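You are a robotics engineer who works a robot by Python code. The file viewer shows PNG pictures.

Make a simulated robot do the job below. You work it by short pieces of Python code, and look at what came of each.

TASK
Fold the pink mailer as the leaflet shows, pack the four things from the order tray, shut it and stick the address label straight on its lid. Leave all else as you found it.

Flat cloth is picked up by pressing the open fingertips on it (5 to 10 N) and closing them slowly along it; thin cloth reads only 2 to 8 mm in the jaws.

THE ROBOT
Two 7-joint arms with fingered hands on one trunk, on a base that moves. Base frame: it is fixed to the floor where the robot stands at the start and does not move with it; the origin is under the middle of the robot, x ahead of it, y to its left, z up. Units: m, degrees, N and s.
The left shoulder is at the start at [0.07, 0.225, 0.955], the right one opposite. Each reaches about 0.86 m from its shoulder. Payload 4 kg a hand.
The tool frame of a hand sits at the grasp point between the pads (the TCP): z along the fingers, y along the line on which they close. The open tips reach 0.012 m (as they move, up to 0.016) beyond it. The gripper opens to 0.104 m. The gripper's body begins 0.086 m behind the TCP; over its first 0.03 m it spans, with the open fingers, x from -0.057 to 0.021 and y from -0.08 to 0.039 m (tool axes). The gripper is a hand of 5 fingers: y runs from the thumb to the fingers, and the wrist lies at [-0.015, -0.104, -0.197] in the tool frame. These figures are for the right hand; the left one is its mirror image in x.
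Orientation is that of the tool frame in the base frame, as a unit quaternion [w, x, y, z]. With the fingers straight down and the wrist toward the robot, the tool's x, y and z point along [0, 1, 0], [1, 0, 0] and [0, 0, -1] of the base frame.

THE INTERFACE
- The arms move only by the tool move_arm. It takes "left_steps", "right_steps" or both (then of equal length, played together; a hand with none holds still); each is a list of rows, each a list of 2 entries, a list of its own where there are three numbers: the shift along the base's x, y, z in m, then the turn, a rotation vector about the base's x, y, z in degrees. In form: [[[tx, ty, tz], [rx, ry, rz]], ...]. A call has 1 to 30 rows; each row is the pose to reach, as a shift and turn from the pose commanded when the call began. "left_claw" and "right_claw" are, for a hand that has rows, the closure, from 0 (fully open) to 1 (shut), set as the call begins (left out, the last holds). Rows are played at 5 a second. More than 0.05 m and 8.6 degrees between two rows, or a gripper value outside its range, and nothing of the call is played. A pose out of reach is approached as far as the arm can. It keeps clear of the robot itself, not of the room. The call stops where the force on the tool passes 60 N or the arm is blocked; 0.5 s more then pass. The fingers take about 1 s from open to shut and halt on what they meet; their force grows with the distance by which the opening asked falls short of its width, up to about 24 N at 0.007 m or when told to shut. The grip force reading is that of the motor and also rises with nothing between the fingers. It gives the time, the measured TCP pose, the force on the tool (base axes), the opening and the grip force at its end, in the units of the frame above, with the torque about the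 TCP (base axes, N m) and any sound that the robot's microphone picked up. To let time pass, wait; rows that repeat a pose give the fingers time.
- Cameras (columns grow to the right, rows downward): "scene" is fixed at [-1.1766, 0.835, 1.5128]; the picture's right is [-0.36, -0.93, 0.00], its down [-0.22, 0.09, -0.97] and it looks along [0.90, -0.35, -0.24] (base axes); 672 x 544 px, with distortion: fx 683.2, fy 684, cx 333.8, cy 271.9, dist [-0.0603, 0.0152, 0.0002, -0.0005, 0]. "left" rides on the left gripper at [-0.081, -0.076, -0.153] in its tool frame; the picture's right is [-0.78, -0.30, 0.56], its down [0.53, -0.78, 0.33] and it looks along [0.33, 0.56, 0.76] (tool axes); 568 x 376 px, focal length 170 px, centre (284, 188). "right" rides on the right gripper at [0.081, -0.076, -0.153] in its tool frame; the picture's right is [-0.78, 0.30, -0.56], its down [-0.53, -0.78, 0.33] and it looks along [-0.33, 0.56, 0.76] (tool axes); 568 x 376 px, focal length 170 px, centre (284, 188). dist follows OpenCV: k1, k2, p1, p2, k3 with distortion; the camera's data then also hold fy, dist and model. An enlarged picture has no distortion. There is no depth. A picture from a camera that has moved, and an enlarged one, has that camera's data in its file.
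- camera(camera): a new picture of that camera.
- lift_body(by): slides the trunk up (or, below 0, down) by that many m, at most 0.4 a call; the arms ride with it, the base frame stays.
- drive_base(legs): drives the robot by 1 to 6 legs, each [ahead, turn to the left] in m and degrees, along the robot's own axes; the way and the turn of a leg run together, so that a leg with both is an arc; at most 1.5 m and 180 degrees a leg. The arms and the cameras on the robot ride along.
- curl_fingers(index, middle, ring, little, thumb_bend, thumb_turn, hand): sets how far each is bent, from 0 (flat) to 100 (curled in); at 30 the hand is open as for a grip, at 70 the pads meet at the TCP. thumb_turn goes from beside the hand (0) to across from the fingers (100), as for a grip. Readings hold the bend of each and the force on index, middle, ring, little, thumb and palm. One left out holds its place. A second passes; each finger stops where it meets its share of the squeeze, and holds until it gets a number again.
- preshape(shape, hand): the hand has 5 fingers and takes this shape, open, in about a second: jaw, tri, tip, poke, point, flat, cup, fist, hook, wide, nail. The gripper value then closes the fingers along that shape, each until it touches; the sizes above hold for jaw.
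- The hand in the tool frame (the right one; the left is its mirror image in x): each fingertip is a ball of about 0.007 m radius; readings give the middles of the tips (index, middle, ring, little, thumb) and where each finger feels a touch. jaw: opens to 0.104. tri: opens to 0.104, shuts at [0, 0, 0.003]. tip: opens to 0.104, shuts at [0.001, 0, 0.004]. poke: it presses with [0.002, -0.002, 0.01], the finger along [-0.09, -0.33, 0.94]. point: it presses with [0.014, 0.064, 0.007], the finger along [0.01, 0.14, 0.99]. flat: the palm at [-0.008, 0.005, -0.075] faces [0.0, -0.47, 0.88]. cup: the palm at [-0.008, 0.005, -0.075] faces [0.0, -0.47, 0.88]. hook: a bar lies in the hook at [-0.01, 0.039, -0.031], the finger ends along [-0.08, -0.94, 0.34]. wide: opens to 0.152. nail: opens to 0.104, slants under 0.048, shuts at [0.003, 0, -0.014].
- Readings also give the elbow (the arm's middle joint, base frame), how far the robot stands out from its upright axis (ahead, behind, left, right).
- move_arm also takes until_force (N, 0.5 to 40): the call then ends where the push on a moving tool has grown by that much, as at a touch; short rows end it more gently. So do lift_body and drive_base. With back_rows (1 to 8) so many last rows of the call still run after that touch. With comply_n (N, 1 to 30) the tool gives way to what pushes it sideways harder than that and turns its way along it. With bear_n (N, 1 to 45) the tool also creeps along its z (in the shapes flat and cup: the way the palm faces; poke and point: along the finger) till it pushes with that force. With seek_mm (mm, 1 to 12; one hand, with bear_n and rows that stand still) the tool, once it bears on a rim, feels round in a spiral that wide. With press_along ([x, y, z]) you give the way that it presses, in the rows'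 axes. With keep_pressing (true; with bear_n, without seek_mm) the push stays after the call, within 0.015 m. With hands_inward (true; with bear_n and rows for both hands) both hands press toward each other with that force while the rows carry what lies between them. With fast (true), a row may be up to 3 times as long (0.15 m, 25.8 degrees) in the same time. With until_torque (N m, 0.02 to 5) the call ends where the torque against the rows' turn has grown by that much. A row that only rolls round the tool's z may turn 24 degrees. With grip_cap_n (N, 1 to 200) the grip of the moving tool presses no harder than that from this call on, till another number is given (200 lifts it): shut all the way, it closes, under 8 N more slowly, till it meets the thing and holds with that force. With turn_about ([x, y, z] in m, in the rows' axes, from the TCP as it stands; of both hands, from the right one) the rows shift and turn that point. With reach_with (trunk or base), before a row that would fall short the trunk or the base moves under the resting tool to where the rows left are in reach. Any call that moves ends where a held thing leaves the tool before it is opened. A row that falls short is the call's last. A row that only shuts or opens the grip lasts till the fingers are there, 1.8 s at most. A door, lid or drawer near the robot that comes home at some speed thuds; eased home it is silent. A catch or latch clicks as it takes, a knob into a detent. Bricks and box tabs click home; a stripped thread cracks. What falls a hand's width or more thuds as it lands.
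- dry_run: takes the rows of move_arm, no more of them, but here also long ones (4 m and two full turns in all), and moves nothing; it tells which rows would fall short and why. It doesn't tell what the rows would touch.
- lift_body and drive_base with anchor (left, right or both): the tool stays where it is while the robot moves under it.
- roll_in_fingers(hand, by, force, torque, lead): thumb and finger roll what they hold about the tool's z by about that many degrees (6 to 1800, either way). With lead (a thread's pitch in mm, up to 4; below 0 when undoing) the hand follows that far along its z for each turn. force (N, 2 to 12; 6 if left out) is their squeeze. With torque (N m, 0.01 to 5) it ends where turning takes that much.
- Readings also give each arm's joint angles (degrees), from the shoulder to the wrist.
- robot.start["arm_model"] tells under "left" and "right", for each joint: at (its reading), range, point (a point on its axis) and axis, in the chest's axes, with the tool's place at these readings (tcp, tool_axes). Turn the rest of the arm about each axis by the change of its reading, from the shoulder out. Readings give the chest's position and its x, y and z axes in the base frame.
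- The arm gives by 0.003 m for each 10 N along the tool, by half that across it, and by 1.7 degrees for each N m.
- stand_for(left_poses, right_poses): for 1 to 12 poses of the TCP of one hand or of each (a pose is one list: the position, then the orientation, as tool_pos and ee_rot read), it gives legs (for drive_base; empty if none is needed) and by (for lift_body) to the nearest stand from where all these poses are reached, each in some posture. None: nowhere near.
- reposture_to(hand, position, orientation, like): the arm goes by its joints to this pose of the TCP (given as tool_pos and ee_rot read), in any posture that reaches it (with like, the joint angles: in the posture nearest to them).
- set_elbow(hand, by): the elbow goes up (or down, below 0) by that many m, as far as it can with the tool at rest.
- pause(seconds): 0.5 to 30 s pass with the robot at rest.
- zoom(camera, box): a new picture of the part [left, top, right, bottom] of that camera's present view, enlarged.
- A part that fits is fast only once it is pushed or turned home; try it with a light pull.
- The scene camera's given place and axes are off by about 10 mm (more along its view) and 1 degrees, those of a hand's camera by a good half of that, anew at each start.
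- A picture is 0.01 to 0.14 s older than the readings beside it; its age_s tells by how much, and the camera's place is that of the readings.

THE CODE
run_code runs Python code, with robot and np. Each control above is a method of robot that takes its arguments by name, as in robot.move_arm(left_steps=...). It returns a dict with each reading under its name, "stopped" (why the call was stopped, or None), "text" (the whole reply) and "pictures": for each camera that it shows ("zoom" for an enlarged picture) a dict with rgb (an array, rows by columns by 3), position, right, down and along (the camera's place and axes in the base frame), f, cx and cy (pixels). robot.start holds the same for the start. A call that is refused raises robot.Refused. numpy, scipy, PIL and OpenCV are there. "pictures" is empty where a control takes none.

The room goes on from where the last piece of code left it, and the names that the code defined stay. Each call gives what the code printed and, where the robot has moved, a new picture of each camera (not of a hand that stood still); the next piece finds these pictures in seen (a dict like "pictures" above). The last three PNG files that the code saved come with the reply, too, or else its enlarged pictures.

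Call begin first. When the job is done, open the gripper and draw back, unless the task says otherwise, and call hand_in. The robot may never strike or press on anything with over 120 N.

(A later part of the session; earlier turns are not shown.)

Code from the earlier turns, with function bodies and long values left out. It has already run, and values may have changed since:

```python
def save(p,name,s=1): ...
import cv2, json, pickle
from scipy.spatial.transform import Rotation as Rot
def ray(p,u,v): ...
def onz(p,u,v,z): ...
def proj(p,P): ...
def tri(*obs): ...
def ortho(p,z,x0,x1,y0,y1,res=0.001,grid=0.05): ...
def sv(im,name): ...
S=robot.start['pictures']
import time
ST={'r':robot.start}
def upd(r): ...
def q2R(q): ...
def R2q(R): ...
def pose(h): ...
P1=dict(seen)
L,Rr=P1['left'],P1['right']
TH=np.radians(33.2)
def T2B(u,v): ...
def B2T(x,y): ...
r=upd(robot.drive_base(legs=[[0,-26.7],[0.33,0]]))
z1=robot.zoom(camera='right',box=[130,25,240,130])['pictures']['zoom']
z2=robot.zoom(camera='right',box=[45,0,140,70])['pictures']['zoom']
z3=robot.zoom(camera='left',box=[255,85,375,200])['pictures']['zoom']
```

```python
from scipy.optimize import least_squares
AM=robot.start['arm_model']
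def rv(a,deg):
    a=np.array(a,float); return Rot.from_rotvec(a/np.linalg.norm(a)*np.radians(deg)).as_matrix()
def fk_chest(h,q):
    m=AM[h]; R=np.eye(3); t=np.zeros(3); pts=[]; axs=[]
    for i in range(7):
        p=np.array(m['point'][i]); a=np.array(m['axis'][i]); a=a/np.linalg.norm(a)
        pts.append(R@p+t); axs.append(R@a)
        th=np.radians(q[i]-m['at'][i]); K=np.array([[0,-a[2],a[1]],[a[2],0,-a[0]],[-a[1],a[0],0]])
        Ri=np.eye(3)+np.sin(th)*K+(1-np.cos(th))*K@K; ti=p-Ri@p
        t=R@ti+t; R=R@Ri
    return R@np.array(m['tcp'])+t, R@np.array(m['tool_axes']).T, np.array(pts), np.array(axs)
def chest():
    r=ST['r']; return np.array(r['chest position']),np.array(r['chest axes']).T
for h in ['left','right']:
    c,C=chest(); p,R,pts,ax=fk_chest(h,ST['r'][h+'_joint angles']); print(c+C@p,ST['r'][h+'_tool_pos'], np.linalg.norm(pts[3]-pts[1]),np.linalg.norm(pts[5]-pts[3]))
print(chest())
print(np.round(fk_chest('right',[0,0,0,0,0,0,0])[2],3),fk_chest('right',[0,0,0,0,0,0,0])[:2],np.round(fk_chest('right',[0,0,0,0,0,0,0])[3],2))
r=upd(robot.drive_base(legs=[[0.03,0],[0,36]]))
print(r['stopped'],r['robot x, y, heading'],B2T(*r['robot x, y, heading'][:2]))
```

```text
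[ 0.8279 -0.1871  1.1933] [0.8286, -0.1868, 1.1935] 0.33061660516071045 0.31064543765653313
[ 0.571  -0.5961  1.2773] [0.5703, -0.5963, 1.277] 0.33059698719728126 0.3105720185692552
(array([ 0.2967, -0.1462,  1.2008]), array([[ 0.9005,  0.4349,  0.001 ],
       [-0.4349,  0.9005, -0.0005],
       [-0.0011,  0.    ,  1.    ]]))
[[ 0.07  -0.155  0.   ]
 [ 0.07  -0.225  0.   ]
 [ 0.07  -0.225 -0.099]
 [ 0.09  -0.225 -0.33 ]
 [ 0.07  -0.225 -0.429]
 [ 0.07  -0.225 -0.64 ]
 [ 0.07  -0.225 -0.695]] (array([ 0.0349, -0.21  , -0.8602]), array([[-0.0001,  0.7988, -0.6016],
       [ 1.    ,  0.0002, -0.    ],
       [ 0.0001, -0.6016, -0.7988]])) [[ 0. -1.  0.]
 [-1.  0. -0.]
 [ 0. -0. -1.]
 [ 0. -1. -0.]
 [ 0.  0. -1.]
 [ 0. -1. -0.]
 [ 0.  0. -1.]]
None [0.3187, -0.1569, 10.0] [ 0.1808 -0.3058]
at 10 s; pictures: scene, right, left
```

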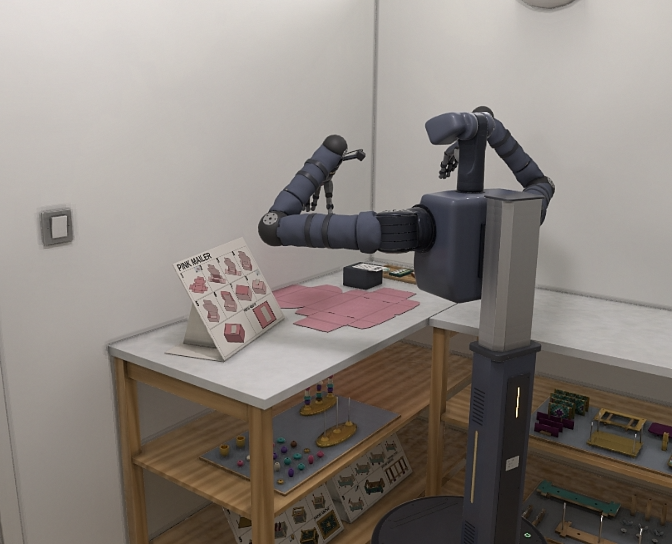

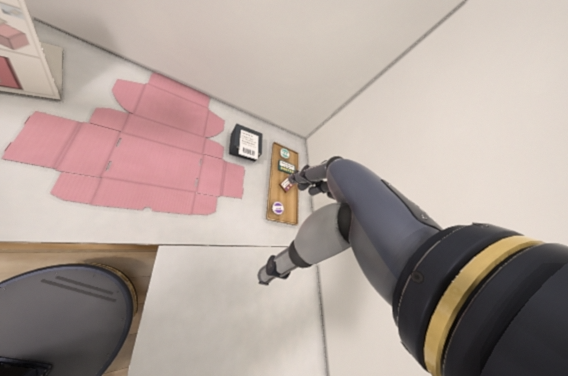

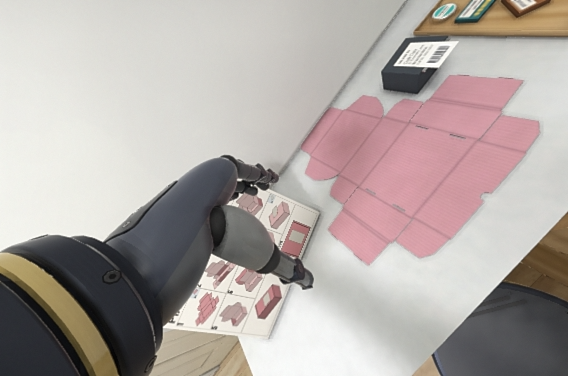

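```python
RT=rv([0,0,1],33.2)
A=lambda *a: np.array(a,float)
def unit(a): a=np.array(a,float); return a/np.linalg.norm(a)
def tp(h):
    p,R=pose(h); return RT.T@p,RT.T@R
def tips(h):
    p,R=tp(h); return p+np.array(ST['r'][h+'_fingertips'])@R.T
def force(h): return RT.T@np.array(ST['r'][h+'_contact_force'])
def Rzy(z,y):
    z=unit(z); y=np.array(y,float); y=unit(y-z*(y@z)); return np.stack([np.cross(y,z),y,z],1)
RD=Rzy([0,0,-1],[1,0,0])
def ori(yaw=0,pitch=0,roll=0):
    # yaw about up (0: tool y along +u); pitch>0: fingers swing toward tool +y heading; roll>0: fingers swing to the left
    return rv([0,0,1],yaw)@rv([1,0,0],roll)@rv([0,1,0],-pitch)@RD
CAL={'left':np.zeros(6),'right':np.zeros(6),'scene':np.zeros(6)}
def fix(p,name,cal=None):
    q=dict(p); c=CAL[name] if cal is None else cal
    R=np.stack([p['right'],p['down'],p['along']],1); U,_,Vt=np.linalg.svd(R); R=U@Vt
    pos=np.array(p['position'])+R@c[:3]; R=R@Rot.from_rotvec(c[3:]).as_matrix()
    R=RT.T@R; q['position']=RT.T@pos; q['right'],q['down'],q['along']=R[:,0],R[:,1],R[:,2]; q['raw']=p; q['name']=name
    return q
def cam(name,box=None):
    if box is None: return fix(robot.camera(camera=name)['pictures'][name],name)
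    return fix(robot.zoom(camera=name,box=[float(b) for b in box])['pictures']['zoom'],name)
def hires(name,n=3,box=(0,0,568,376)):
    l,t,r_,b=box; tw,th=568/n,376/n
    nx=int(np.ceil((r_-l)/tw-1e-6)); ny=int(np.ceil((b-t)/th-1e-6))
    l=min(l,568-nx*tw); t=min(t,376-ny*th)
    W,H=int(nx*568),int(ny*376); out=np.zeros((H,W,3),np.uint8); base=None
    for j in range(ny):
        for i in range(nx):
            z=robot.zoom(camera=name,box=[l+i*tw,t+j*th,l+(i+1)*tw,t+(j+1)*th])['pictures']['zoom']
            if base is None: base=dict(z)
            s=base['f']/z['f']
            M=np.array([[s,0,base['cx']-s*z['cx']],[0,s,base['cy']-s*z['cy']]])
            w=cv2.warpAffine(np.ascontiguousarray(z['rgb']).astype(np.uint8),M,(W,H),flags=cv2.INTER_LINEAR,borderMode=cv2.BORDER_REPLICATE)
            out[j*376:,i*568:]=w[j*376:,i*568:]
    base['rgb']=out
    return fix(base,name)
def interp(p0,R0,wps,step,astep):
    out=[]; p,R=p0,R0
    for p1,R1 in wps:
        w=Rot.from_matrix(R1@R.T).as_rotvec()
        n=max(1,int(np.ceil(max(np.linalg.norm(p1-p)/step,np.degrees(np.linalg.norm(w))/astep)-1e-9)))
        for k in range(1,n+1): out.append((p+(p1-p)*k/n,Rot.from_rotvec(w*k/n).as_matrix()@R))
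        p,R=p1,R1
    return out
def torows(p0,R0,seq):
    return [[(RT@(p-p0)).tolist(),(RT@np.degrees(Rot.from_matrix(R@R0.T).as_rotvec())).tolist()] for p,R in seq]
def brief(hs=('left','right')):
    r=ST['r']
    for h in hs:
        p,R=tp(h); print(h[0].upper(),'p',np.round(p,4),'z',np.round(R[:,2],2),'y',np.round(R[:,1],2),'F',np.round(force(h),1),'ff',r[h+'_finger forces'],'w',r[h+'_width'],'q',np.round(r[h+'_joint angles']).astype(int))
def extra(r):
    keys=set(robot.start.keys())
    for l in r['text'].split('\n'):
        if l.split(':')[0] not in keys: print('  >>',l)
def mv(L=None,R=None,step=0.03,astep=7,lc=None,rc=None,hold=0,quiet=False,**kw):
    # L,R: (p,R) or list of those, in table frame; None for p or R keeps it
    seqs={}; base={}
    for h,w in (('left',L),('right',R)):
        if w is None: continue
        if isinstance(w,tuple): w=[w]
        p0,R0=tp(h); base[h]=(p0,R0); ww=[]; pp,RR=p0,R0
        for p,Q in w:
            pp=pp if p is None else np.array(p,float); RR=RR if Q is None else Q; ww.append((pp,RR))
        seqs[h]=interp(p0,R0,ww,step,astep)
    n=max(len(s) for s in seqs.values())
    for h in seqs: seqs[h]+= [seqs[h][-1]]*(n+hold-len(seqs[h]))
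    n+=hold
    for i in range(0,n,30):
        a=dict(kw)
        for h in seqs:
            a[h+'_steps']=torows(*base[h],seqs[h][i:i+30]); base[h]=seqs[h][min(i+30,n)-1]
        if lc is not None: a['left_claw']=lc
        if rc is not None: a['right_claw']=rc
        r=upd(robot.move_arm(**a))
        extra(r)
        if r['stopped']: print('STOPPED',r['stopped']); break
    if not quiet: brief(list(seqs))
    return r
def rel(h,d,rot=(0,0,0),n=1,hold=0,claw=None,quiet=False,**kw):
    d=RT@np.array(d,float); w=RT@np.array(rot,float)
    rows=[[(d*k/n).tolist(),(w*k/n).tolist()] for k in range(1,n+1)]; rows+=[rows[-1]]*hold
    a=dict(kw); a[h+'_steps']=rows
    if claw is not None: a[h+'_claw']=claw
    r=upd(robot.move_arm(**a)); extra(r)
    if r['stopped']: print('STOPPED',r['stopped'])
    if not quiet: brief([h])
    return r
t0=time.time()
H=hires('left',3,(280,0,568,280)); print(time.time()-t0,H['f'],H['cx'],H['cy'])
save(H,'a.png')
sv(ortho(H,0.812,0.45,1.15,-0.95,-0.25,0.0007,0.05),'b.png')
brief()
```

```text
2.354038715362549 509.2 284.0 563.8
L p [ 0.7153 -0.3218  1.1949] z [ 0. -0. -1.] y [ 0.92 -0.39  0.  ] F [ 0.3 -0.9  0.6] ff [0.0, 0.0, 0.1, 0.0, 0.1, 0.0] w 0.104 q [  83   41  -42  116   66 -115   55]
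R p [ 0.48   -0.7446  1.2778] z [-0. -0. -1.] y [ 0.92 -0.39 -0.  ] F [-0.2  0.2 -0.3] ff [0.1, 0.0, 0.0, 0.1, 0.1, 0.0] w 0.1037 q [ 100   57  -44  112   84 -116   48]
at 10 s; pictures: a.png, b.png
```

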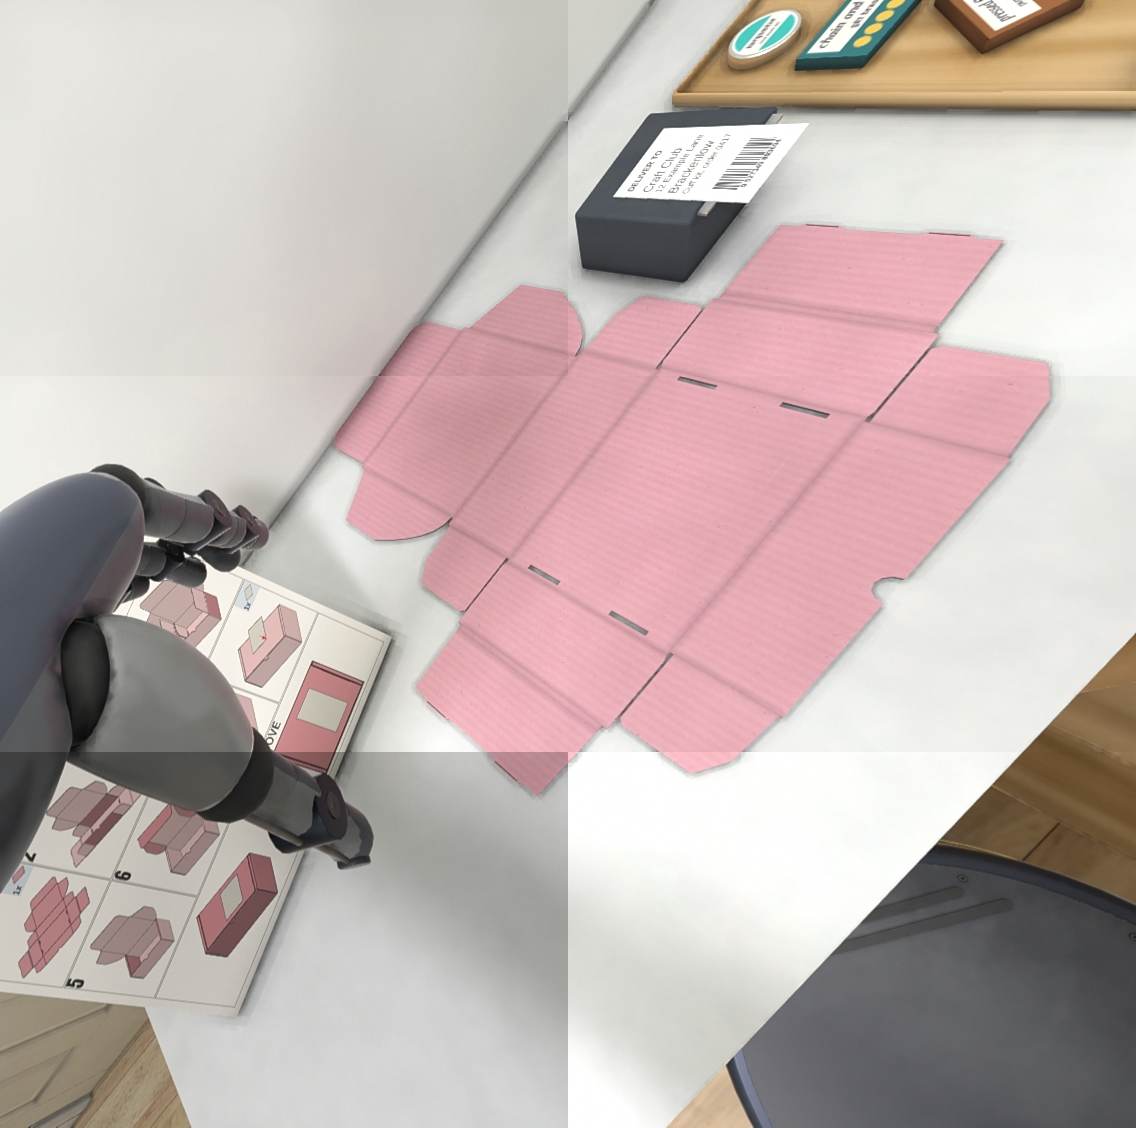

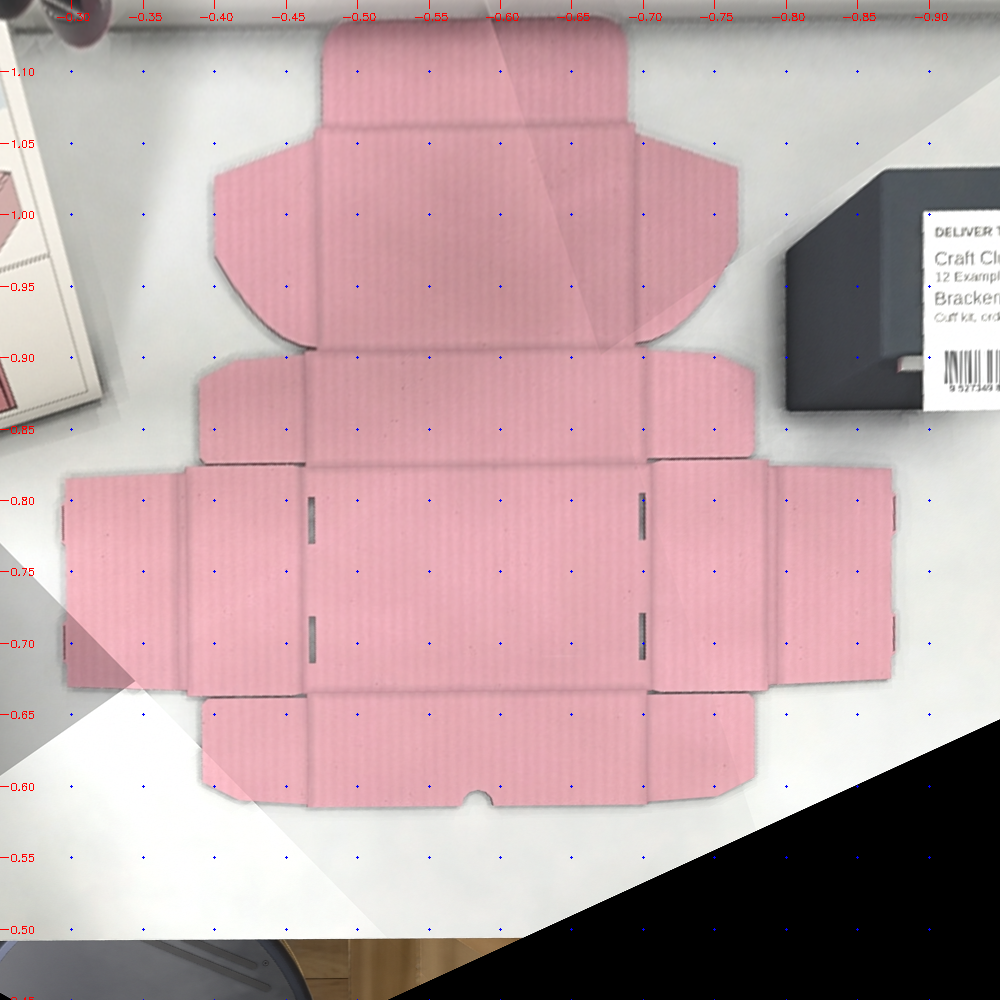

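```python
def ik(h,p,R,q0=None,ch=None,margin=3,tries=1):
    c,C=chest() if ch is None else ch
    pc=C.T@(RT@p-c); Rc=C.T@RT@R
    rg=np.array(AM[h]['range']); lo=rg[:,0]+margin; hi=rg[:,1]-margin
    q0=np.array(ST['r'][h+'_joint angles'] if q0 is None else q0,float); best=None
    for t in range(tries):
        q=np.clip(q0 if t==0 else lo+(hi-lo)*np.random.rand(7),lo,hi)
        for it in range(80):
            pp,RR,pts,ax=fk_chest(h,q)
            e=np.r_[pc-pp,0.2*Rot.from_matrix(Rc@RR.T).as_rotvec()]
            if np.linalg.norm(e)<1e-4: break
            J=np.vstack([np.cross(ax,pp-pts).T,0.2*ax.T])
            act=np.ones(7,bool)
            for _ in range(3):
                Ja=J*act; dq=np.degrees(Ja.T@np.linalg.solve(Ja@Ja.T+3e-4*np.eye(6),e))
                bad=((q<=lo+1e-6)&(dq<0))|((q>=hi-1e-6)&(dq>0))
                if not bad.any(): break
                act&=~bad
            dq*=min(1,20/(np.abs(dq).max()+1e-9)); q=np.clip(q+dq,lo,hi)
        err=np.linalg.norm(e)
        if best is None or err<best[0]-1e-4: best=(err,q,RT.T@(c+C@pts[3]),RT.T@(c+C@pts[5]))
        if err<1e-3: break
    return best
def dry(h,wps):
    if isinstance(wps,tuple): wps=[wps]
    p0,R0=tp(h); r=robot.dry_run(**{h+'_steps':torows(p0,R0,wps)}); print(r['text']); return r
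VIEWS={'left':[],'right':[]}
Lp=[(A(0.72,-0.40,1.10),ori(-23,0,0)),(A(0.70,-0.45,1.05),ori(0,10,0)),(A(0.72,-0.48,1.08),ori(-50,0,-10)),(A(0.66,-0.42,0.98),ori(-30,15,-10)),(A(0.80,-0.45,1.10),ori(-60,0,10)),(A(0.62,-0.35,1.12),ori(-20,20,-20))]
for p,R in Lp: print(ik('left',p,R))
Rp=[(A(0.66,-0.78,1.10),ori(0,10,0)),(A(0.66,-0.80,1.02),ori(20,10,0)),(A(0.60,-0.72,1.0),ori(-20,10,0)),(A(0.72,-0.75,1.1),ori(30,0,10)),(A(0.60,-0.80,1.15),ori(-10,15,25)),(A(0.62,-0.70,1.05),ori(10,20,-15))]
for p,R in Rp: print(ik('right',p,R))
dry('left',Lp); dry('right',Rp)
```

```text
(np.float64(5.7277772532005825e-06), array([  75.3262,   33.8577,  -53.9178,  114.6249,   52.3533, -106.2711,
         61.2776]), array([ 0.6549, -0.0776,  1.1418]), array([ 0.6297, -0.3453,  1.2972]))
(np.float64(6.722487250442288e-05), array([  86.4129,   23.3523,  -81.7512,  113.6281,   43.1789, -111.7366,
        100.3096]), array([ 0.6635, -0.1439,  1.1855]), array([ 0.5628, -0.4349,  1.2261]))
(np.float64(2.104634159308156e-06), array([ 69.7283,  28.3123, -49.7857, 101.531 ,  62.3972, -86.2617,
        35.4166]), array([ 0.6508, -0.1055,  1.111 ]), array([ 0.6904, -0.3684,  1.2716]))
(np.float64(7.396930621171086e-05), array([ 48.7206,  41.3449, -59.7684, 133.9125,  21.1232, -84.1635,
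        71.7537]), array([ 0.5988, -0.0164,  1.0387]), array([ 0.5499, -0.3066,  1.1384]))
(np.float64(1.4724660336093174e-05), array([ 77.6065,  29.2136, -54.6269,  91.7404,  59.5203, -85.6043,
        11.3209]), array([ 0.6594, -0.105 ,  1.1499]), array([ 0.7308, -0.3692,  1.2968]))
(np.float64(0.04242453432103), array([  66.6744,   42.0954,  -41.2302,  141.    ,   51.1633, -107.5269,
         83.477 ]), array([ 0.6358, -0.025 ,  1.1156]), array([ 0.5298, -0.2584,  1.291 ]))
(np.float64(5.947698075637908e-05), array([ 72.0898,  53.6739, -51.7952,  98.3886,  69.2464, -69.3441,
        16.2012]), array([ 0.2461, -0.8572,  1.1494]), array([ 0.5228, -0.7949,  1.276 ]))
(np.float64(6.061817370169796e-06), array([ 63.1947,  53.8781, -50.8314,  86.5605,  87.8001, -60.6306,
       -19.7402]), array([ 0.2353, -0.8536,  1.1195]), array([ 0.5362, -0.861 ,  1.1961]))
(np.float64(2.4333105962377913e-06), array([ 61.6437,  57.9683, -61.5613, 123.1952,  39.9882, -75.4443,
        59.0267]), array([ 0.2129, -0.8582,  1.1198]), array([ 0.4659, -0.6872,  1.176 ]))
(np.float64(2.8929969889133837e-05), array([ 82.8384,  30.3787, -52.1775,  54.8291,  91.305 , -86.4607,
       -27.6339]), array([ 0.3691, -0.7968,  1.1774]), array([ 0.6539, -0.8446,  1.2916]))
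(np.float64(8.7543965140314e-06), array([ 64.0114,  69.0088, -41.0348, 103.7155,  87.5003, -59.7413,
        29.4752]), array([ 0.1561, -0.8701,  1.1579]), array([ 0.4359, -0.855 ,  1.2918]))
(np.float64(5.324416973426312e-06), array([ 60.51  ,  61.1786, -55.9288, 124.1903,  47.2294, -56.5603,
        23.7564]), array([ 0.1949, -0.8623,  1.1259]), array([ 0.4526, -0.7049,  1.1983]))
left hand would fall short: row 6 (row 6: joint 4 at its end (1 is at the shoulder); short by 0.034 m and 9.0 degrees; the last pose is in reach with the trunk moved by -0.1 m; with reach_with the robot looks for a place from which the rows are in reach)
left fingertips at the last pose, as now bent (base frame): [[0.764, 0.06, 1.138], [0.762, 0.076, 1.131], [0.757, 0.093, 1.13], [0.744, 0.11, 1.14], [0.659, 0.027, 1.099]]
every row is in reach
right fingertips at the last pose, as now bent (base frame): [[0.935, -0.2, 1.066], [0.947, -0.211, 1.07], [0.957, -0.224, 1.078], [0.957, -0.237, 1.098], [0.865, -0.287, 1.03]]
at 10 s; pictures: scene
```

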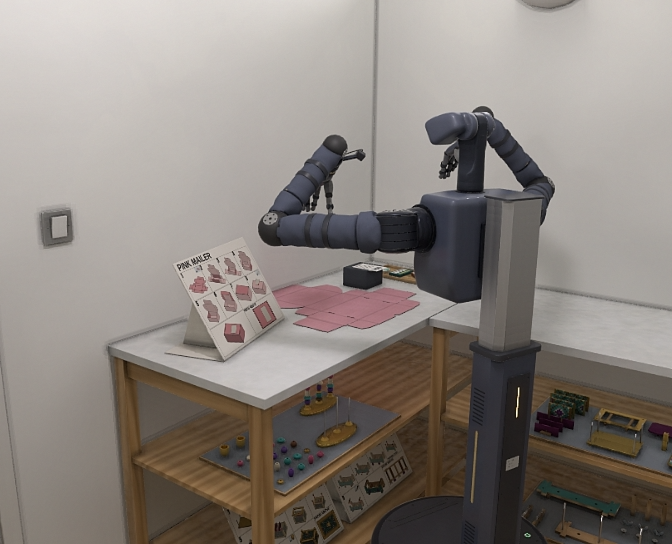

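```python
VIEWS['left'].append(hires('left',2))
for p,R in Lp[:5]:
    mv(L=(p,R),hold=2,quiet=True); upd(robot.pause(seconds=0.5)); VIEWS['left'].append(hires('left',2))
mv(L=(A(0.70,-0.30,1.12),ori(-23,0,0)))
for p,R in Rp:
    mv(R=(p,R),hold=2,quiet=True); upd(robot.pause(seconds=0.5)); VIEWS['right'].append(hires('right',2))
for h in VIEWS:
    ims=[ortho(v,0.812,0.5,1.15,-0.95,-0.25,0.0015,0) for v in VIEWS[h]]
    sv(np.vstack([np.hstack(ims[:3]),np.hstack(ims[3:6])]),h+'.png')
```

```text
>> left_mean force: [0.13, 0.14, -0.04]
  >> right_mean force: [-0.22, 0.09, -0.1]
  >> left joints allow a turn about the tool's z of: [210.0, -140.0]
  >> left_mean force: [0.09, 0.1, -0.39]
  >> right_mean force: [0.18, 0.6, -0.14]
  >> left joints allow a turn about the tool's z of: [260.0, -100.0]
  >> left_mean force: [0.21, -0.08, 0.29]
  >> right_mean force: [-0.06, 0.0, 0.08]
  >> left joints allow a turn about the tool's z of: [120.0, -160.0]
  >> left_mean force: [-0.61, 0.02, -0.24]
  >> right_mean force: [-0.14, -0.15, -0.06]
  >> left joints allow a turn about the tool's z of: [60.0, -80.0]
  >> left_mean force: [0.56, -0.04, 0.43]
  >> right_mean force: [0.1, -0.31, -0.03]
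  >> left joints allow a turn about the tool's z of: [100.0, -160.0]
  >> left joints allow a turn about the tool's z of: [220.0, -130.0]
L p [ 0.7009 -0.3016  1.124 ] z [ 0.   -0.01 -1.  ] y [ 0.92 -0.39  0.  ] F [ 0.7  1.2 -0.2] ff [0.1, 0.1, 0.0, 0.0, 0.0, 0.1] w 0.104 q [ 98  59 -74 127  72 -90  66]
  >> left_mean force: [0.08, 0.01, -0.05]
  >> right_mean force: [0.28, 0.03, -0.12]
  >> right joints allow a turn about the tool's z of: [180.0, -110.0]
  >> left_mean force: [-0.12, -0.18, -0.18]
  >> right_mean force: [-0.23, 0.08, 0.08]
  >> right joints allow a turn about the tool's z of: [200.0, -100.0]
  >> left_mean force: [0.52, 0.2, 0.05]
  >> right_mean force: [-0.43, -0.15, -0.07]
  >> right joints allow a turn about the tool's z of: [110.0, -220.0]
  >> left_mean force: [0.17, -0.01, -0.02]
  >> right_mean force: [0.01, 0.17, 0.17]
  >> right joints allow a turn about the tool's z of: [150.0, -30.0]
  >> left_mean force: [-0.42, 0.0, -0.08]
  >> right_mean force: [-0.07, -0.11, 0.36]
  >> right joints allow a turn about the tool's z of: [180.0, -120.0]
  >> left_mean force: [-0.26, 0.17, 0.08]
  >> right_mean force: [-0.38, 0.59, -0.66]
  >> right joints allow a turn about the tool's z of: [130.0, -200.0]
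at 40 s; pictures: scene, right, left, left.png, right.png
```

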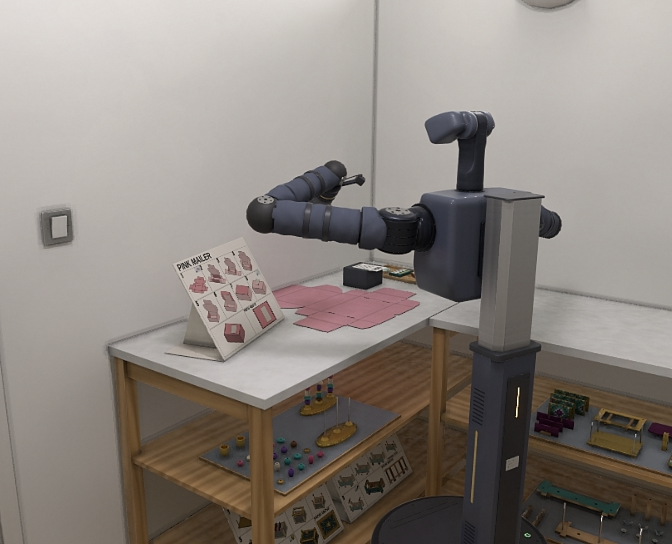

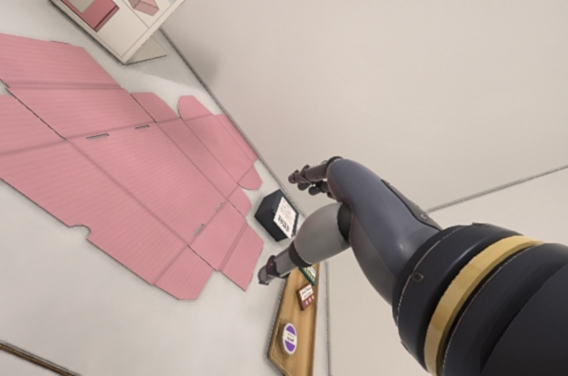

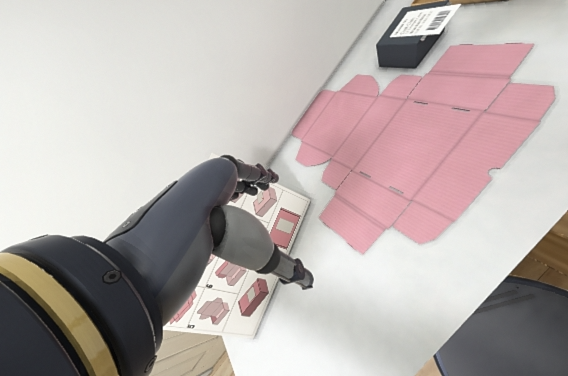

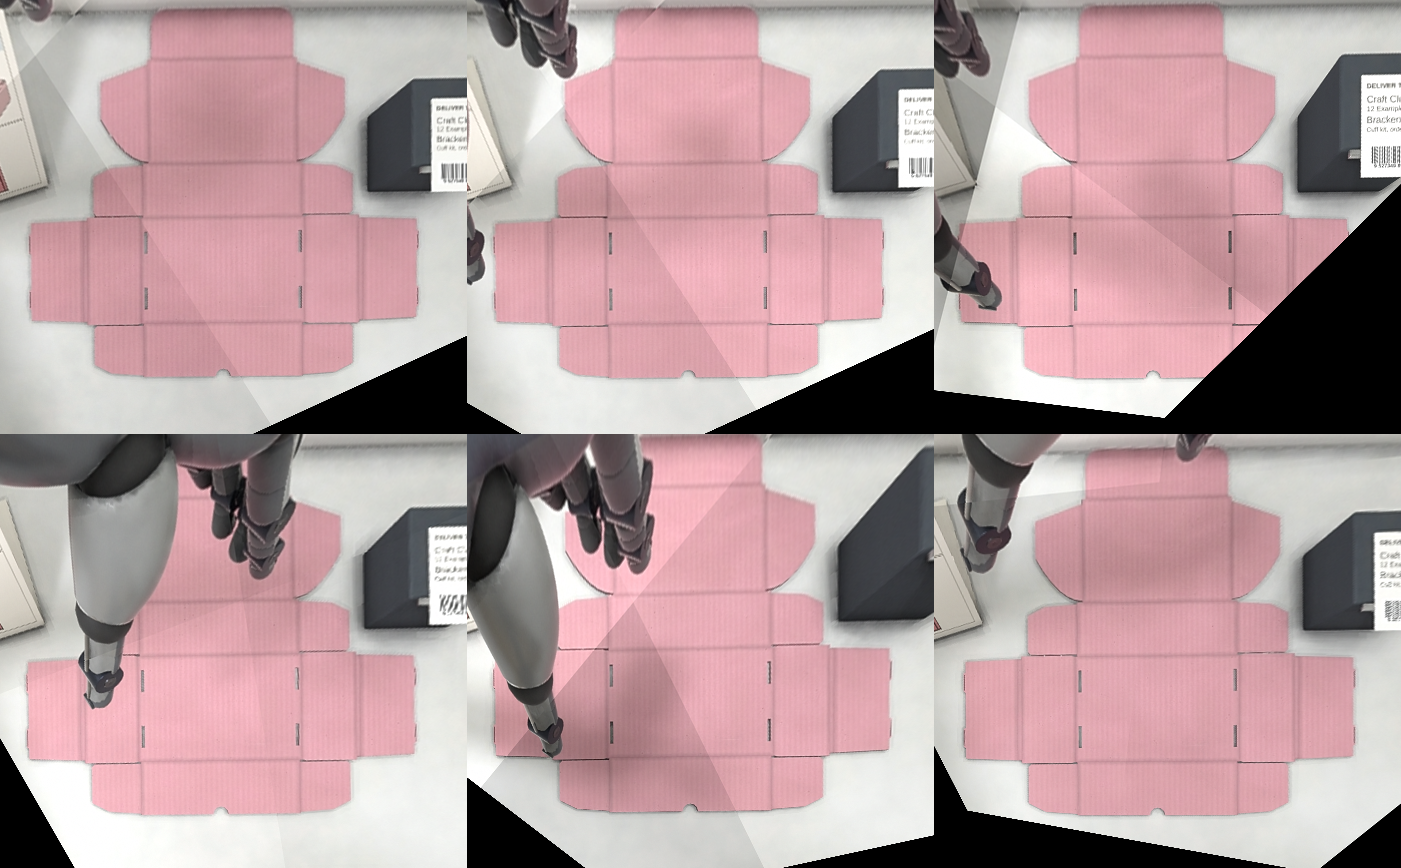

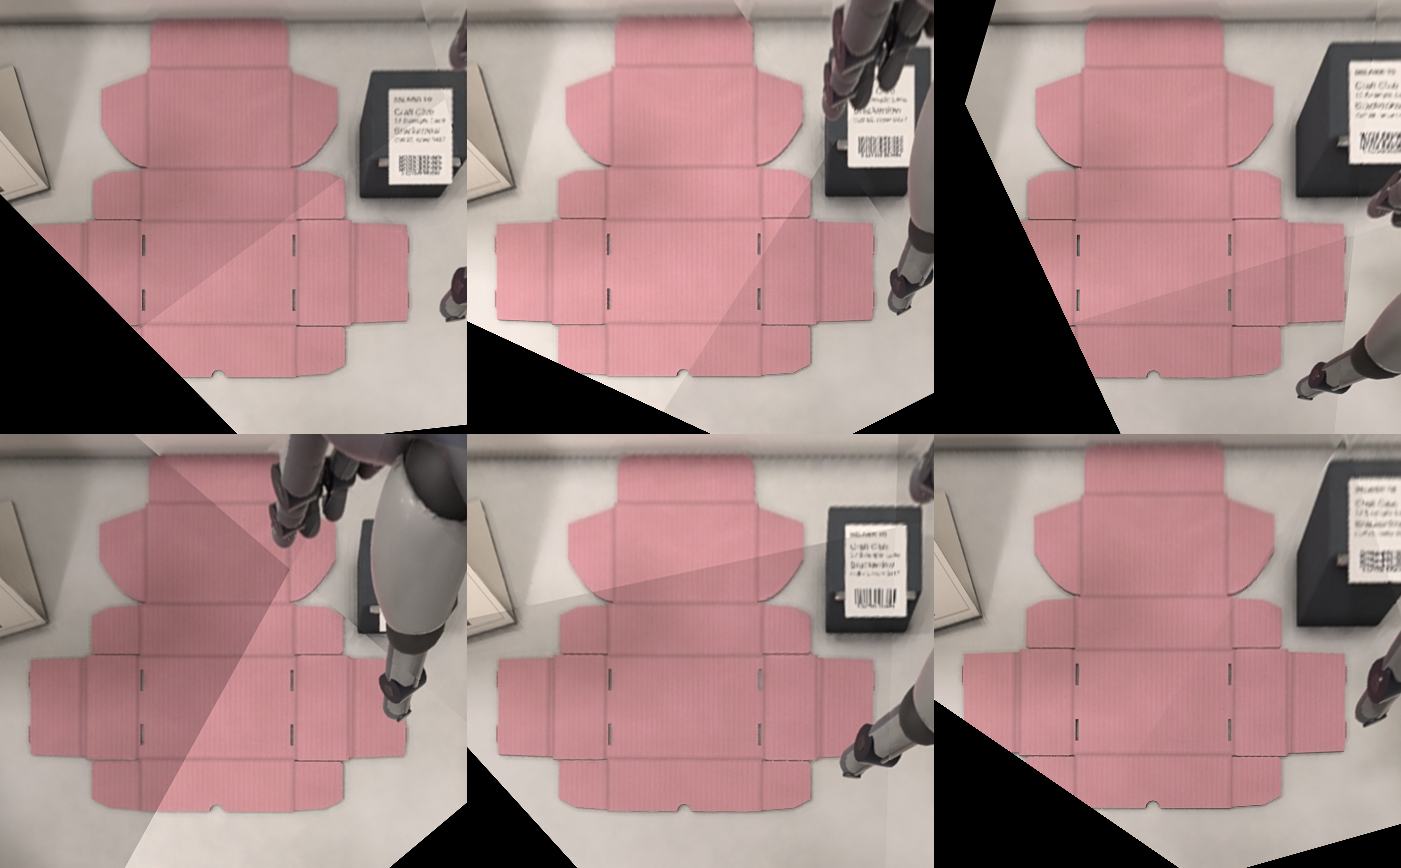

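```python
def extra(r):
    keys=set(robot.start.keys())
    for l in r['text'].split('\n'):
        k=l.split(':')[0]
        if k not in keys and 'joints allow' not in k and 'mean force' not in k: print('  >>',l)
def pinkness(im):
    f=im.astype(np.float32); return cv2.GaussianBlur((f[...,0]-f[...,1])/(f.sum(2)+30),(0,0),1.0)
res=0.0007; X0,X1,Y0,Y1=0.5,1.15,-0.95,-0.25
ref=pinkness(ortho(H,0.812,X0,X1,Y0,Y1,res,0))
FE=[(0.786,-0.468),(0.702,-0.468),(0.789,-0.699),(0.705,-0.699),(0.592,-0.585),(0.816,-0.296),(0.669,-0.297),(0.822,-0.873),(0.675,-0.873),(0.595,-0.40),(0.60,-0.772),(0.89,-0.393),(0.89,-0.775),(1.026,-0.40),(1.033,-0.766),(0.905,-0.455),(0.908,-0.71),(1.06,-0.472),(1.062,-0.692)]
obs=[]
for h in VIEWS:
    for vi,v in enumerate(VIEWS[h]):
        im=pinkness(ortho(v,0.812,X0,X1,Y0,Y1,res,0))
        for k,(u_,v_) in enumerate(FE):
            r0=int(round((X1-u_)/res)); c0=int(round((Y1-v_)/res)); a=30; s=28
            t=ref[r0-a:r0+a+1,c0-a:c0+a+1]; w=im[r0-a-s:r0+a+s+1,c0-a-s:c0+a+s+1]
            m=cv2.matchTemplate(w,t,cv2.TM_CCOEFF_NORMED); _,sc,_,(x,y)=cv2.minMaxLoc(m)
            if sc>(0.8 if k<4 else 0.96) and 0<x<2*s and 0<y<2*s:
                dx=0.5*(m[y,x-1]-m[y,x+1])/(m[y,x-1]-2*m[y,x]+m[y,x+1]); dy=0.5*(m[y-1,x]-m[y+1,x])/(m[y-1,x]-2*m[y,x]+m[y+1,x])
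                P=A(X1-(r0+y+dy-s)*res,Y1-(c0+x+dx-s)*res,0.812)
                obs.append((h,vi,k,proj(v,P)[0]))
print(len(obs))
def resid(x,zfix=None):
    cal={'left':x[:6],'right':x[6:12]}; z=x[12] if zfix is None else zfix; P=x[13:].reshape(-1,2)
    vs={(h,i):fix(v['raw'],h,cal[h]) for h in VIEWS for i,v in enumerate(VIEWS[h])}
    o=[(proj(vs[h,vi],A(*P[k],z))[0]-uv) for h,vi,k,uv in obs]
    pri=np.r_[x[:3]/0.006,x[3:6]/0.012,x[6:9]/0.006,x[9:12]/0.012,(x[12]-0.812)/0.05]
    return np.r_[np.concatenate(o)/0.7,pri]
x0=np.r_[np.zeros(12),0.812,np.array(FE).ravel()]
sol=least_squares(resid,x0,loss='soft_l1',x_scale=0.005)
print(sol.x[:13],np.degrees(sol.x[[3,4,5,9,10,11]]),np.std(resid(x0)[:-13]*0.7),np.std(sol.fun[:-13]*0.7))
print(sol.x[13:].reshape(-1,2))
upd(robot.preshape(shape='poke',hand='left'))
print(ST['r']['left_fingertips'],ST['r']['left_bend'])
mv(L=(A(0.60,-0.26,0.85),ori(-30,0,0)),hold=1)
rel('left',[0,0,-0.05],n=20,until_force=3)
print(tips('left'))
```

```text
206
[-0.0017 -0.0015  0.0012 -0.006   0.0093  0.0179  0.0001 -0.0009 -0.0082
  0.002  -0.0028  0.0061  0.8242] [-0.3417  0.53    1.025   0.1161 -0.1605  0.3504] 4.586929489124534 0.5398649509921458
[[ 0.776  -0.4622]
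 [ 0.6945 -0.4617]
 [ 0.775  -0.685 ]
 [ 0.6938 -0.6847]
 [ 0.5863 -0.5746]
 [ 0.8081 -0.2958]
 [ 0.6648 -0.2946]
 [ 0.8039 -0.8519]
 [ 0.6624 -0.8517]
 [ 0.5913 -0.3943]
 [ 0.5914 -0.7548]
 [ 0.8782 -0.3905]
 [ 0.8713 -0.7585]
 [ 1.0085 -0.3987]
 [ 1.008  -0.7503]
 [ 0.8913 -0.4515]
 [ 0.8892 -0.6972]
 [ 1.0395 -0.4692]
 [ 1.0367 -0.6799]]
[[-0.0006, 0.0068, 0.0054], [0.0091, -0.0029, -0.0442], [0.0248, -0.0079, -0.0514], [0.0381, -0.009, -0.057], [-0.011, 0.0012, -0.0391]] [65.0, 91.0, 92.0, 93.0, 100.0, 94.0]
L p [ 0.5992 -0.2601  0.8485] z [ 0.  0. -1.] y [ 0.87 -0.5   0.  ] F [ 0.1  0.2 -0.7] ff [0.0, 0.1, 0.0, 0.1, 0.1, 0.0] w 0.0001 q [  60   68 -100  142   15  -69   84]
  >> stopped in row 9 (left hand): the force on the tool changed by as much as was asked; the commanded pose now lies on the row's line, as far along as the tool got
STOPPED stopped in row 9 (left hand): the force on the tool changed by as much as was asked; the commanded pose now lies on the row's line, as far along as the tool got
L p [ 0.6002 -0.2607  0.8305] z [-0.  0. -1.] y [ 0.87 -0.5  -0.  ] F [-0.5 -0.2 -1.3] ff [0.0, 0.0, 0.1, 0.1, 0.0, 0.1] w 0.0001 q [  57   67 -100  139   12  -67   85]
[[ 0.5989 -0.2618  0.8281]
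 [ 0.6016 -0.2504  0.8774]
 [ 0.6063 -0.2354  0.8849]
 [ 0.6113 -0.2244  0.8926]
 [ 0.5942 -0.2646  0.8715]]
at 46 s; pictures: scene, left
```

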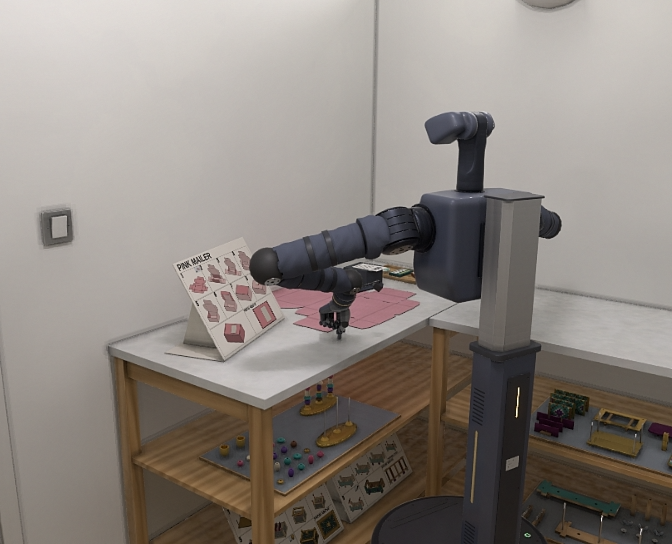

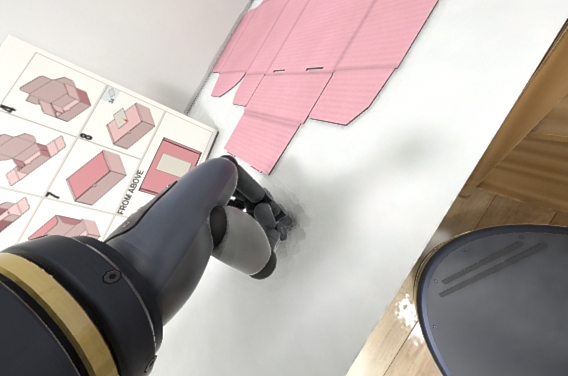

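```python
CAL['left']=sol.x[:6].copy(); CAL['right']=sol.x[6:12].copy()
for i in range(4):
    r=rel('left',[0,0,-0.001],hold=2,quiet=True); print(tips('left')[0],RT.T@np.array(r['left_mean force']),r['left_finger forces'],r['left_bend'])
rel('left',[0,0,0.08],n=4)
Hc=fix(H['raw'],'left')
sv(ortho(Hc,0.8242,0.53,1.13,-0.88,-0.28,0.0005,0.02),'a.png')
```

```text
[ 0.599  -0.2619  0.828 ] [0.181  0.2401 0.05  ] [0.1, 0.0, 0.0, 0.0, 0.0, 0.1] [71.0, 93.0, 95.0, 96.0, 100.0, 100.0]
  >> left_touch: [[-0.0044, 0.0034, 0.0107], -, -, -, -]
[ 0.5984 -0.2621  0.8276] [0.2794 0.7374 3.38  ] [3.9, 0.1, 0.0, 0.1, 0.0, 0.0] [71.0, 93.0, 95.0, 96.0, 100.0, 100.0]
  >> left_touch: [[-0.0054, 0.003, 0.0103], -, -, -, -]
[ 0.5991 -0.2628  0.8278] [-0.3371  0.8181  4.98  ] [6.0, 0.1, 0.0, 0.1, 0.1, 0.1] [71.0, 93.0, 95.0, 96.0, 100.0, 100.0]
  >> left_touch: [[-0.0051, 0.0047, 0.0107], -, -, -, -]
[ 0.5989 -0.2627  0.8279] [-0.8604  2.009   7.46  ] [7.5, 0.0, 0.0, 0.1, 0.0, 0.1] [71.0, 93.0, 95.0, 96.0, 100.0, 100.0]
  >> left hand out of reach, approached as far as the arm can: row 3 (row 3: joint 4 at its end (1 is at the shoulder); short by 0.016 m and 0.0 degrees)
L p [ 0.6001 -0.2599  0.8707] z [-0.  0. -1.] y [ 0.87 -0.5  -0.  ] F [-0.2 -0.3 -0.9] ff [0.0, 0.0, 0.0, 0.0, 0.0, 0.0] w 0.0001 q [ 62  69 -97 144  19 -70  82]
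at 50 s; pictures: scene, left, a.png
```

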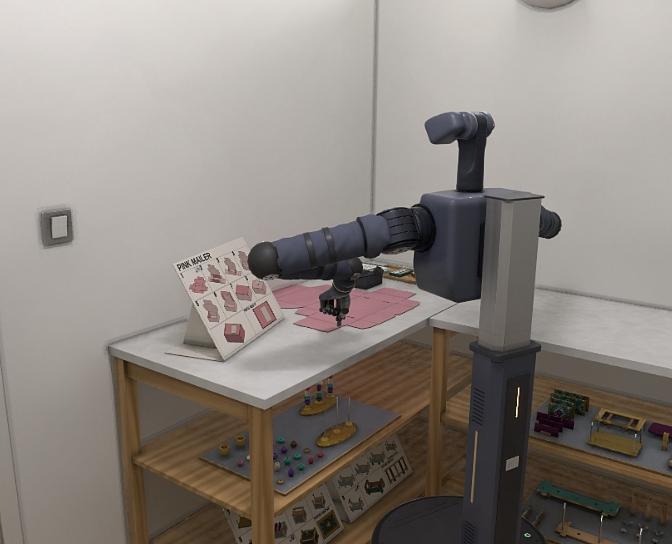

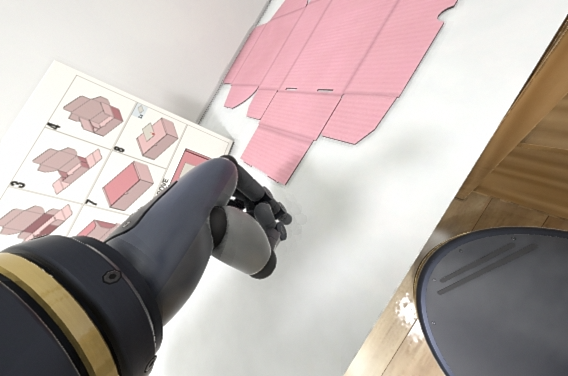

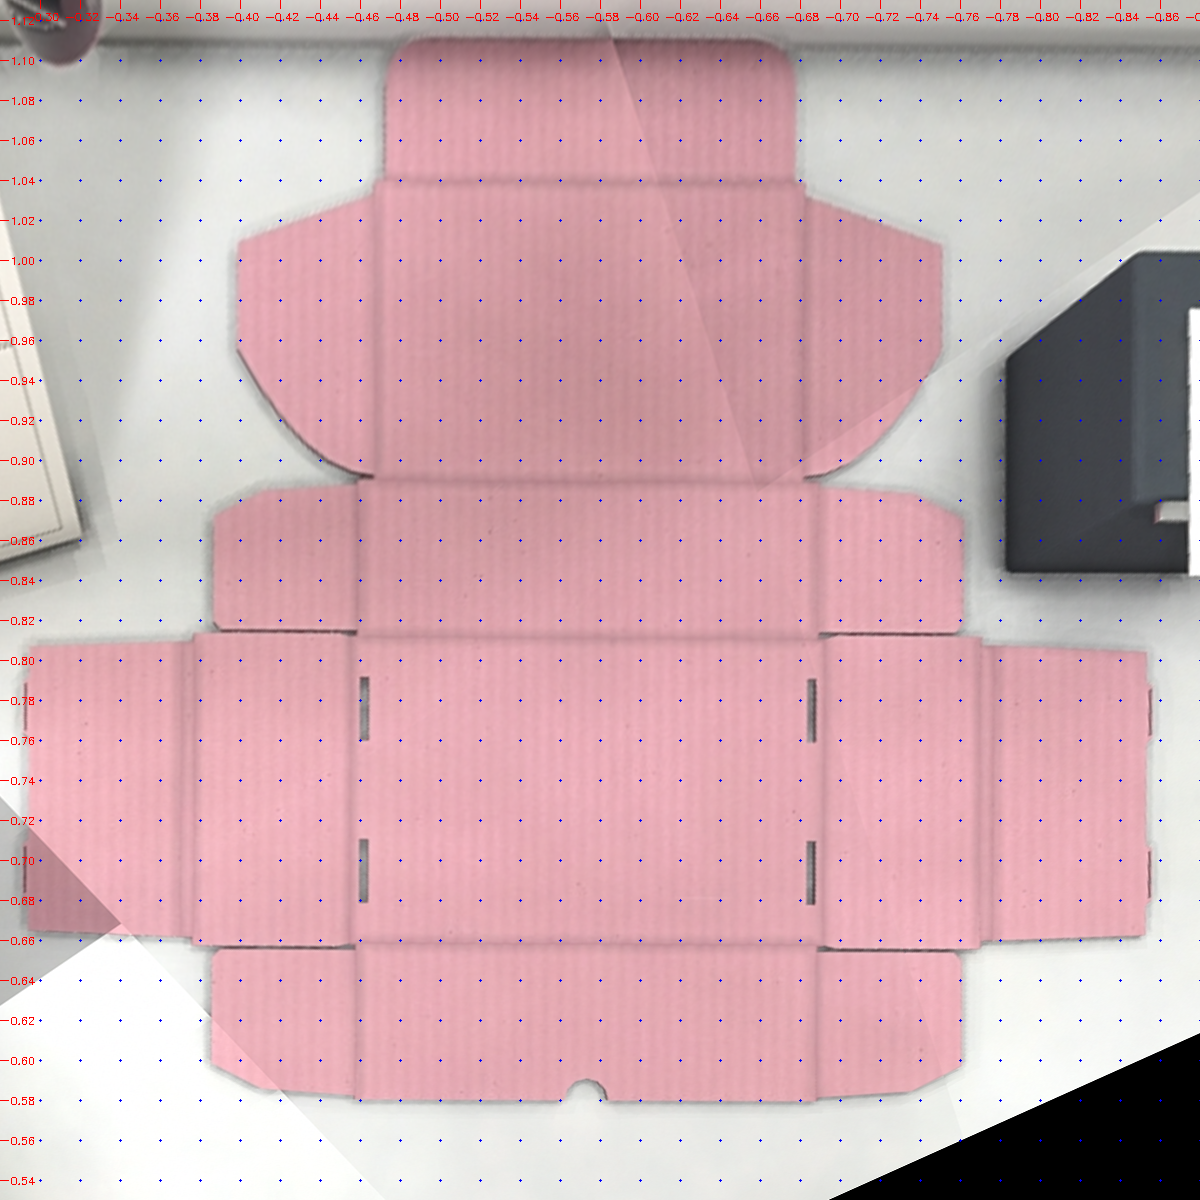

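```python
ZT=0.820
sol2=least_squares(lambda x:resid(x,0.8225),sol.x,loss='soft_l1',x_scale=0.005)
print(sol2.x[:12],np.std(sol2.fun[:-13]*0.7)); print(sol2.x[13:23].reshape(-1,2))
CAL['left']=sol2.x[:6].copy(); CAL['right']=sol2.x[6:12].copy()
upd(robot.lift_body(by=0.1))
mv(L=(A(0.66,-0.36,1.03),ori(-23,0,0)),R=(A(0.58,-0.62,1.0),ori(-10,0,0)))
upd(robot.preshape(shape='nail',hand='right'))
for c in [0,0.4,0.6,0.8,1.0]:
    r=rel('right',[0,0,0],claw=c,hold=3,quiet=True); print(c,r['right_width'],r['right_fingertips'],r['right_bend'])
rel('right',[0,0,0],claw=0.7,hold=3)
def zoomat(name,P,size=60):
    c=cam(name); uv=proj(c,P)[0]; W,Hh=(672,544) if name=='scene' else (568,376)
    w=size; h=size*Hh/W
    l=np.clip(uv[0]-w/2,0,W-w); t=np.clip(uv[1]-h/2,0,Hh-h)
    return cam(name,[l,t,l+w,t+h])
save(zoomat('left',tp('right')[0]+A(0,0,0.03),140),'a.png',1.7)
save(zoomat('right',tp('right')[0],90),'b.png',1.7)
```

```text
[-0.001  -0.0006  0.0016 -0.0056  0.0086  0.0169 -0.0005 -0.0003 -0.008
  0.0022 -0.002   0.0052] 0.565908024364603
[[ 0.7762 -0.462 ]
 [ 0.6946 -0.4615]
 [ 0.7754 -0.6853]
 [ 0.694  -0.685 ]
 [ 0.5861 -0.5747]]
L p [ 0.6606 -0.3575  1.0304] z [-0. -0. -1.] y [ 0.92 -0.39 -0.  ] F [-0.9 -0.7 -0.4] ff [0.0, 0.0, 0.0, 0.0, 0.0, 0.0] w 0.0001 q [ 72  49 -87 131  38 -84  84]
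R p [ 0.581  -0.621   1.0029] z [ 0. -0. -1.] y [ 0.98 -0.17  0.  ] F [0.5 0.8 0.3] ff [0.1, 0.0, 0.0, 0.0, 0.1, 0.1] w 0.1037 q [ 51  46 -66 123  34 -78  57]
0 0.1039 [[-0.0001, 0.0576, 0.0025], [-0.0091, -0.0036, -0.0465], [-0.0251, -0.007, -0.0547], [-0.0354, -0.0077, -0.062], [0.0008, -0.0604, 0.0019]] [30.0, 93.0, 95.0, 96.0, 30.0, 97.0]
0.4 0.0625 [[-0.0001, 0.0374, -0.004], [-0.0091, -0.0036, -0.0465], [-0.0248, -0.0071, -0.0561], [-0.0377, -0.0084, -0.0618], [0.0003, -0.0386, -0.0043]] [49.0, 93.0, 95.0, 96.0, 39.0, 100.0]
0.6 0.0413 [[0.0009, 0.028, -0.0139], [-0.0091, -0.0036, -0.0465], [-0.0246, -0.0078, -0.0554], [-0.0377, -0.0084, -0.0618], [0.0025, -0.0287, -0.0156]] [64.0, 93.0, 95.0, 96.0, 42.0, 100.0]
0.8 0.0214 [[0.0028, 0.0173, -0.0139], [-0.0091, -0.0036, -0.0465], [-0.0246, -0.0078, -0.0554], [-0.038, -0.008, -0.0619], [0.0021, -0.0184, -0.0153]] [72.0, 93.0, 95.0, 96.0, 50.0, 100.0]
1.0 0.0002 [[0.0045, 0.003, -0.0139], [-0.0089, -0.0042, -0.0532], [-0.0247, -0.0073, -0.0618], [-0.0359, -0.0083, -0.0672], [0.0015, -0.0068, -0.0149]] [77.0, 97.0, 99.0, 100.0, 50.0, 100.0]
R p [ 0.5812 -0.6211  1.0033] z [ 0. -0. -1.] y [ 0.98 -0.17  0.  ] F [ 0.1  0.1 -0.5] ff [0.1, 0.0, 0.1, 0.0, 0.0, 0.0] w 0.0307 q [ 51  46 -66 123  34 -78  57]
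at 64 s; pictures: scene, right, left, a.png, b.png
```

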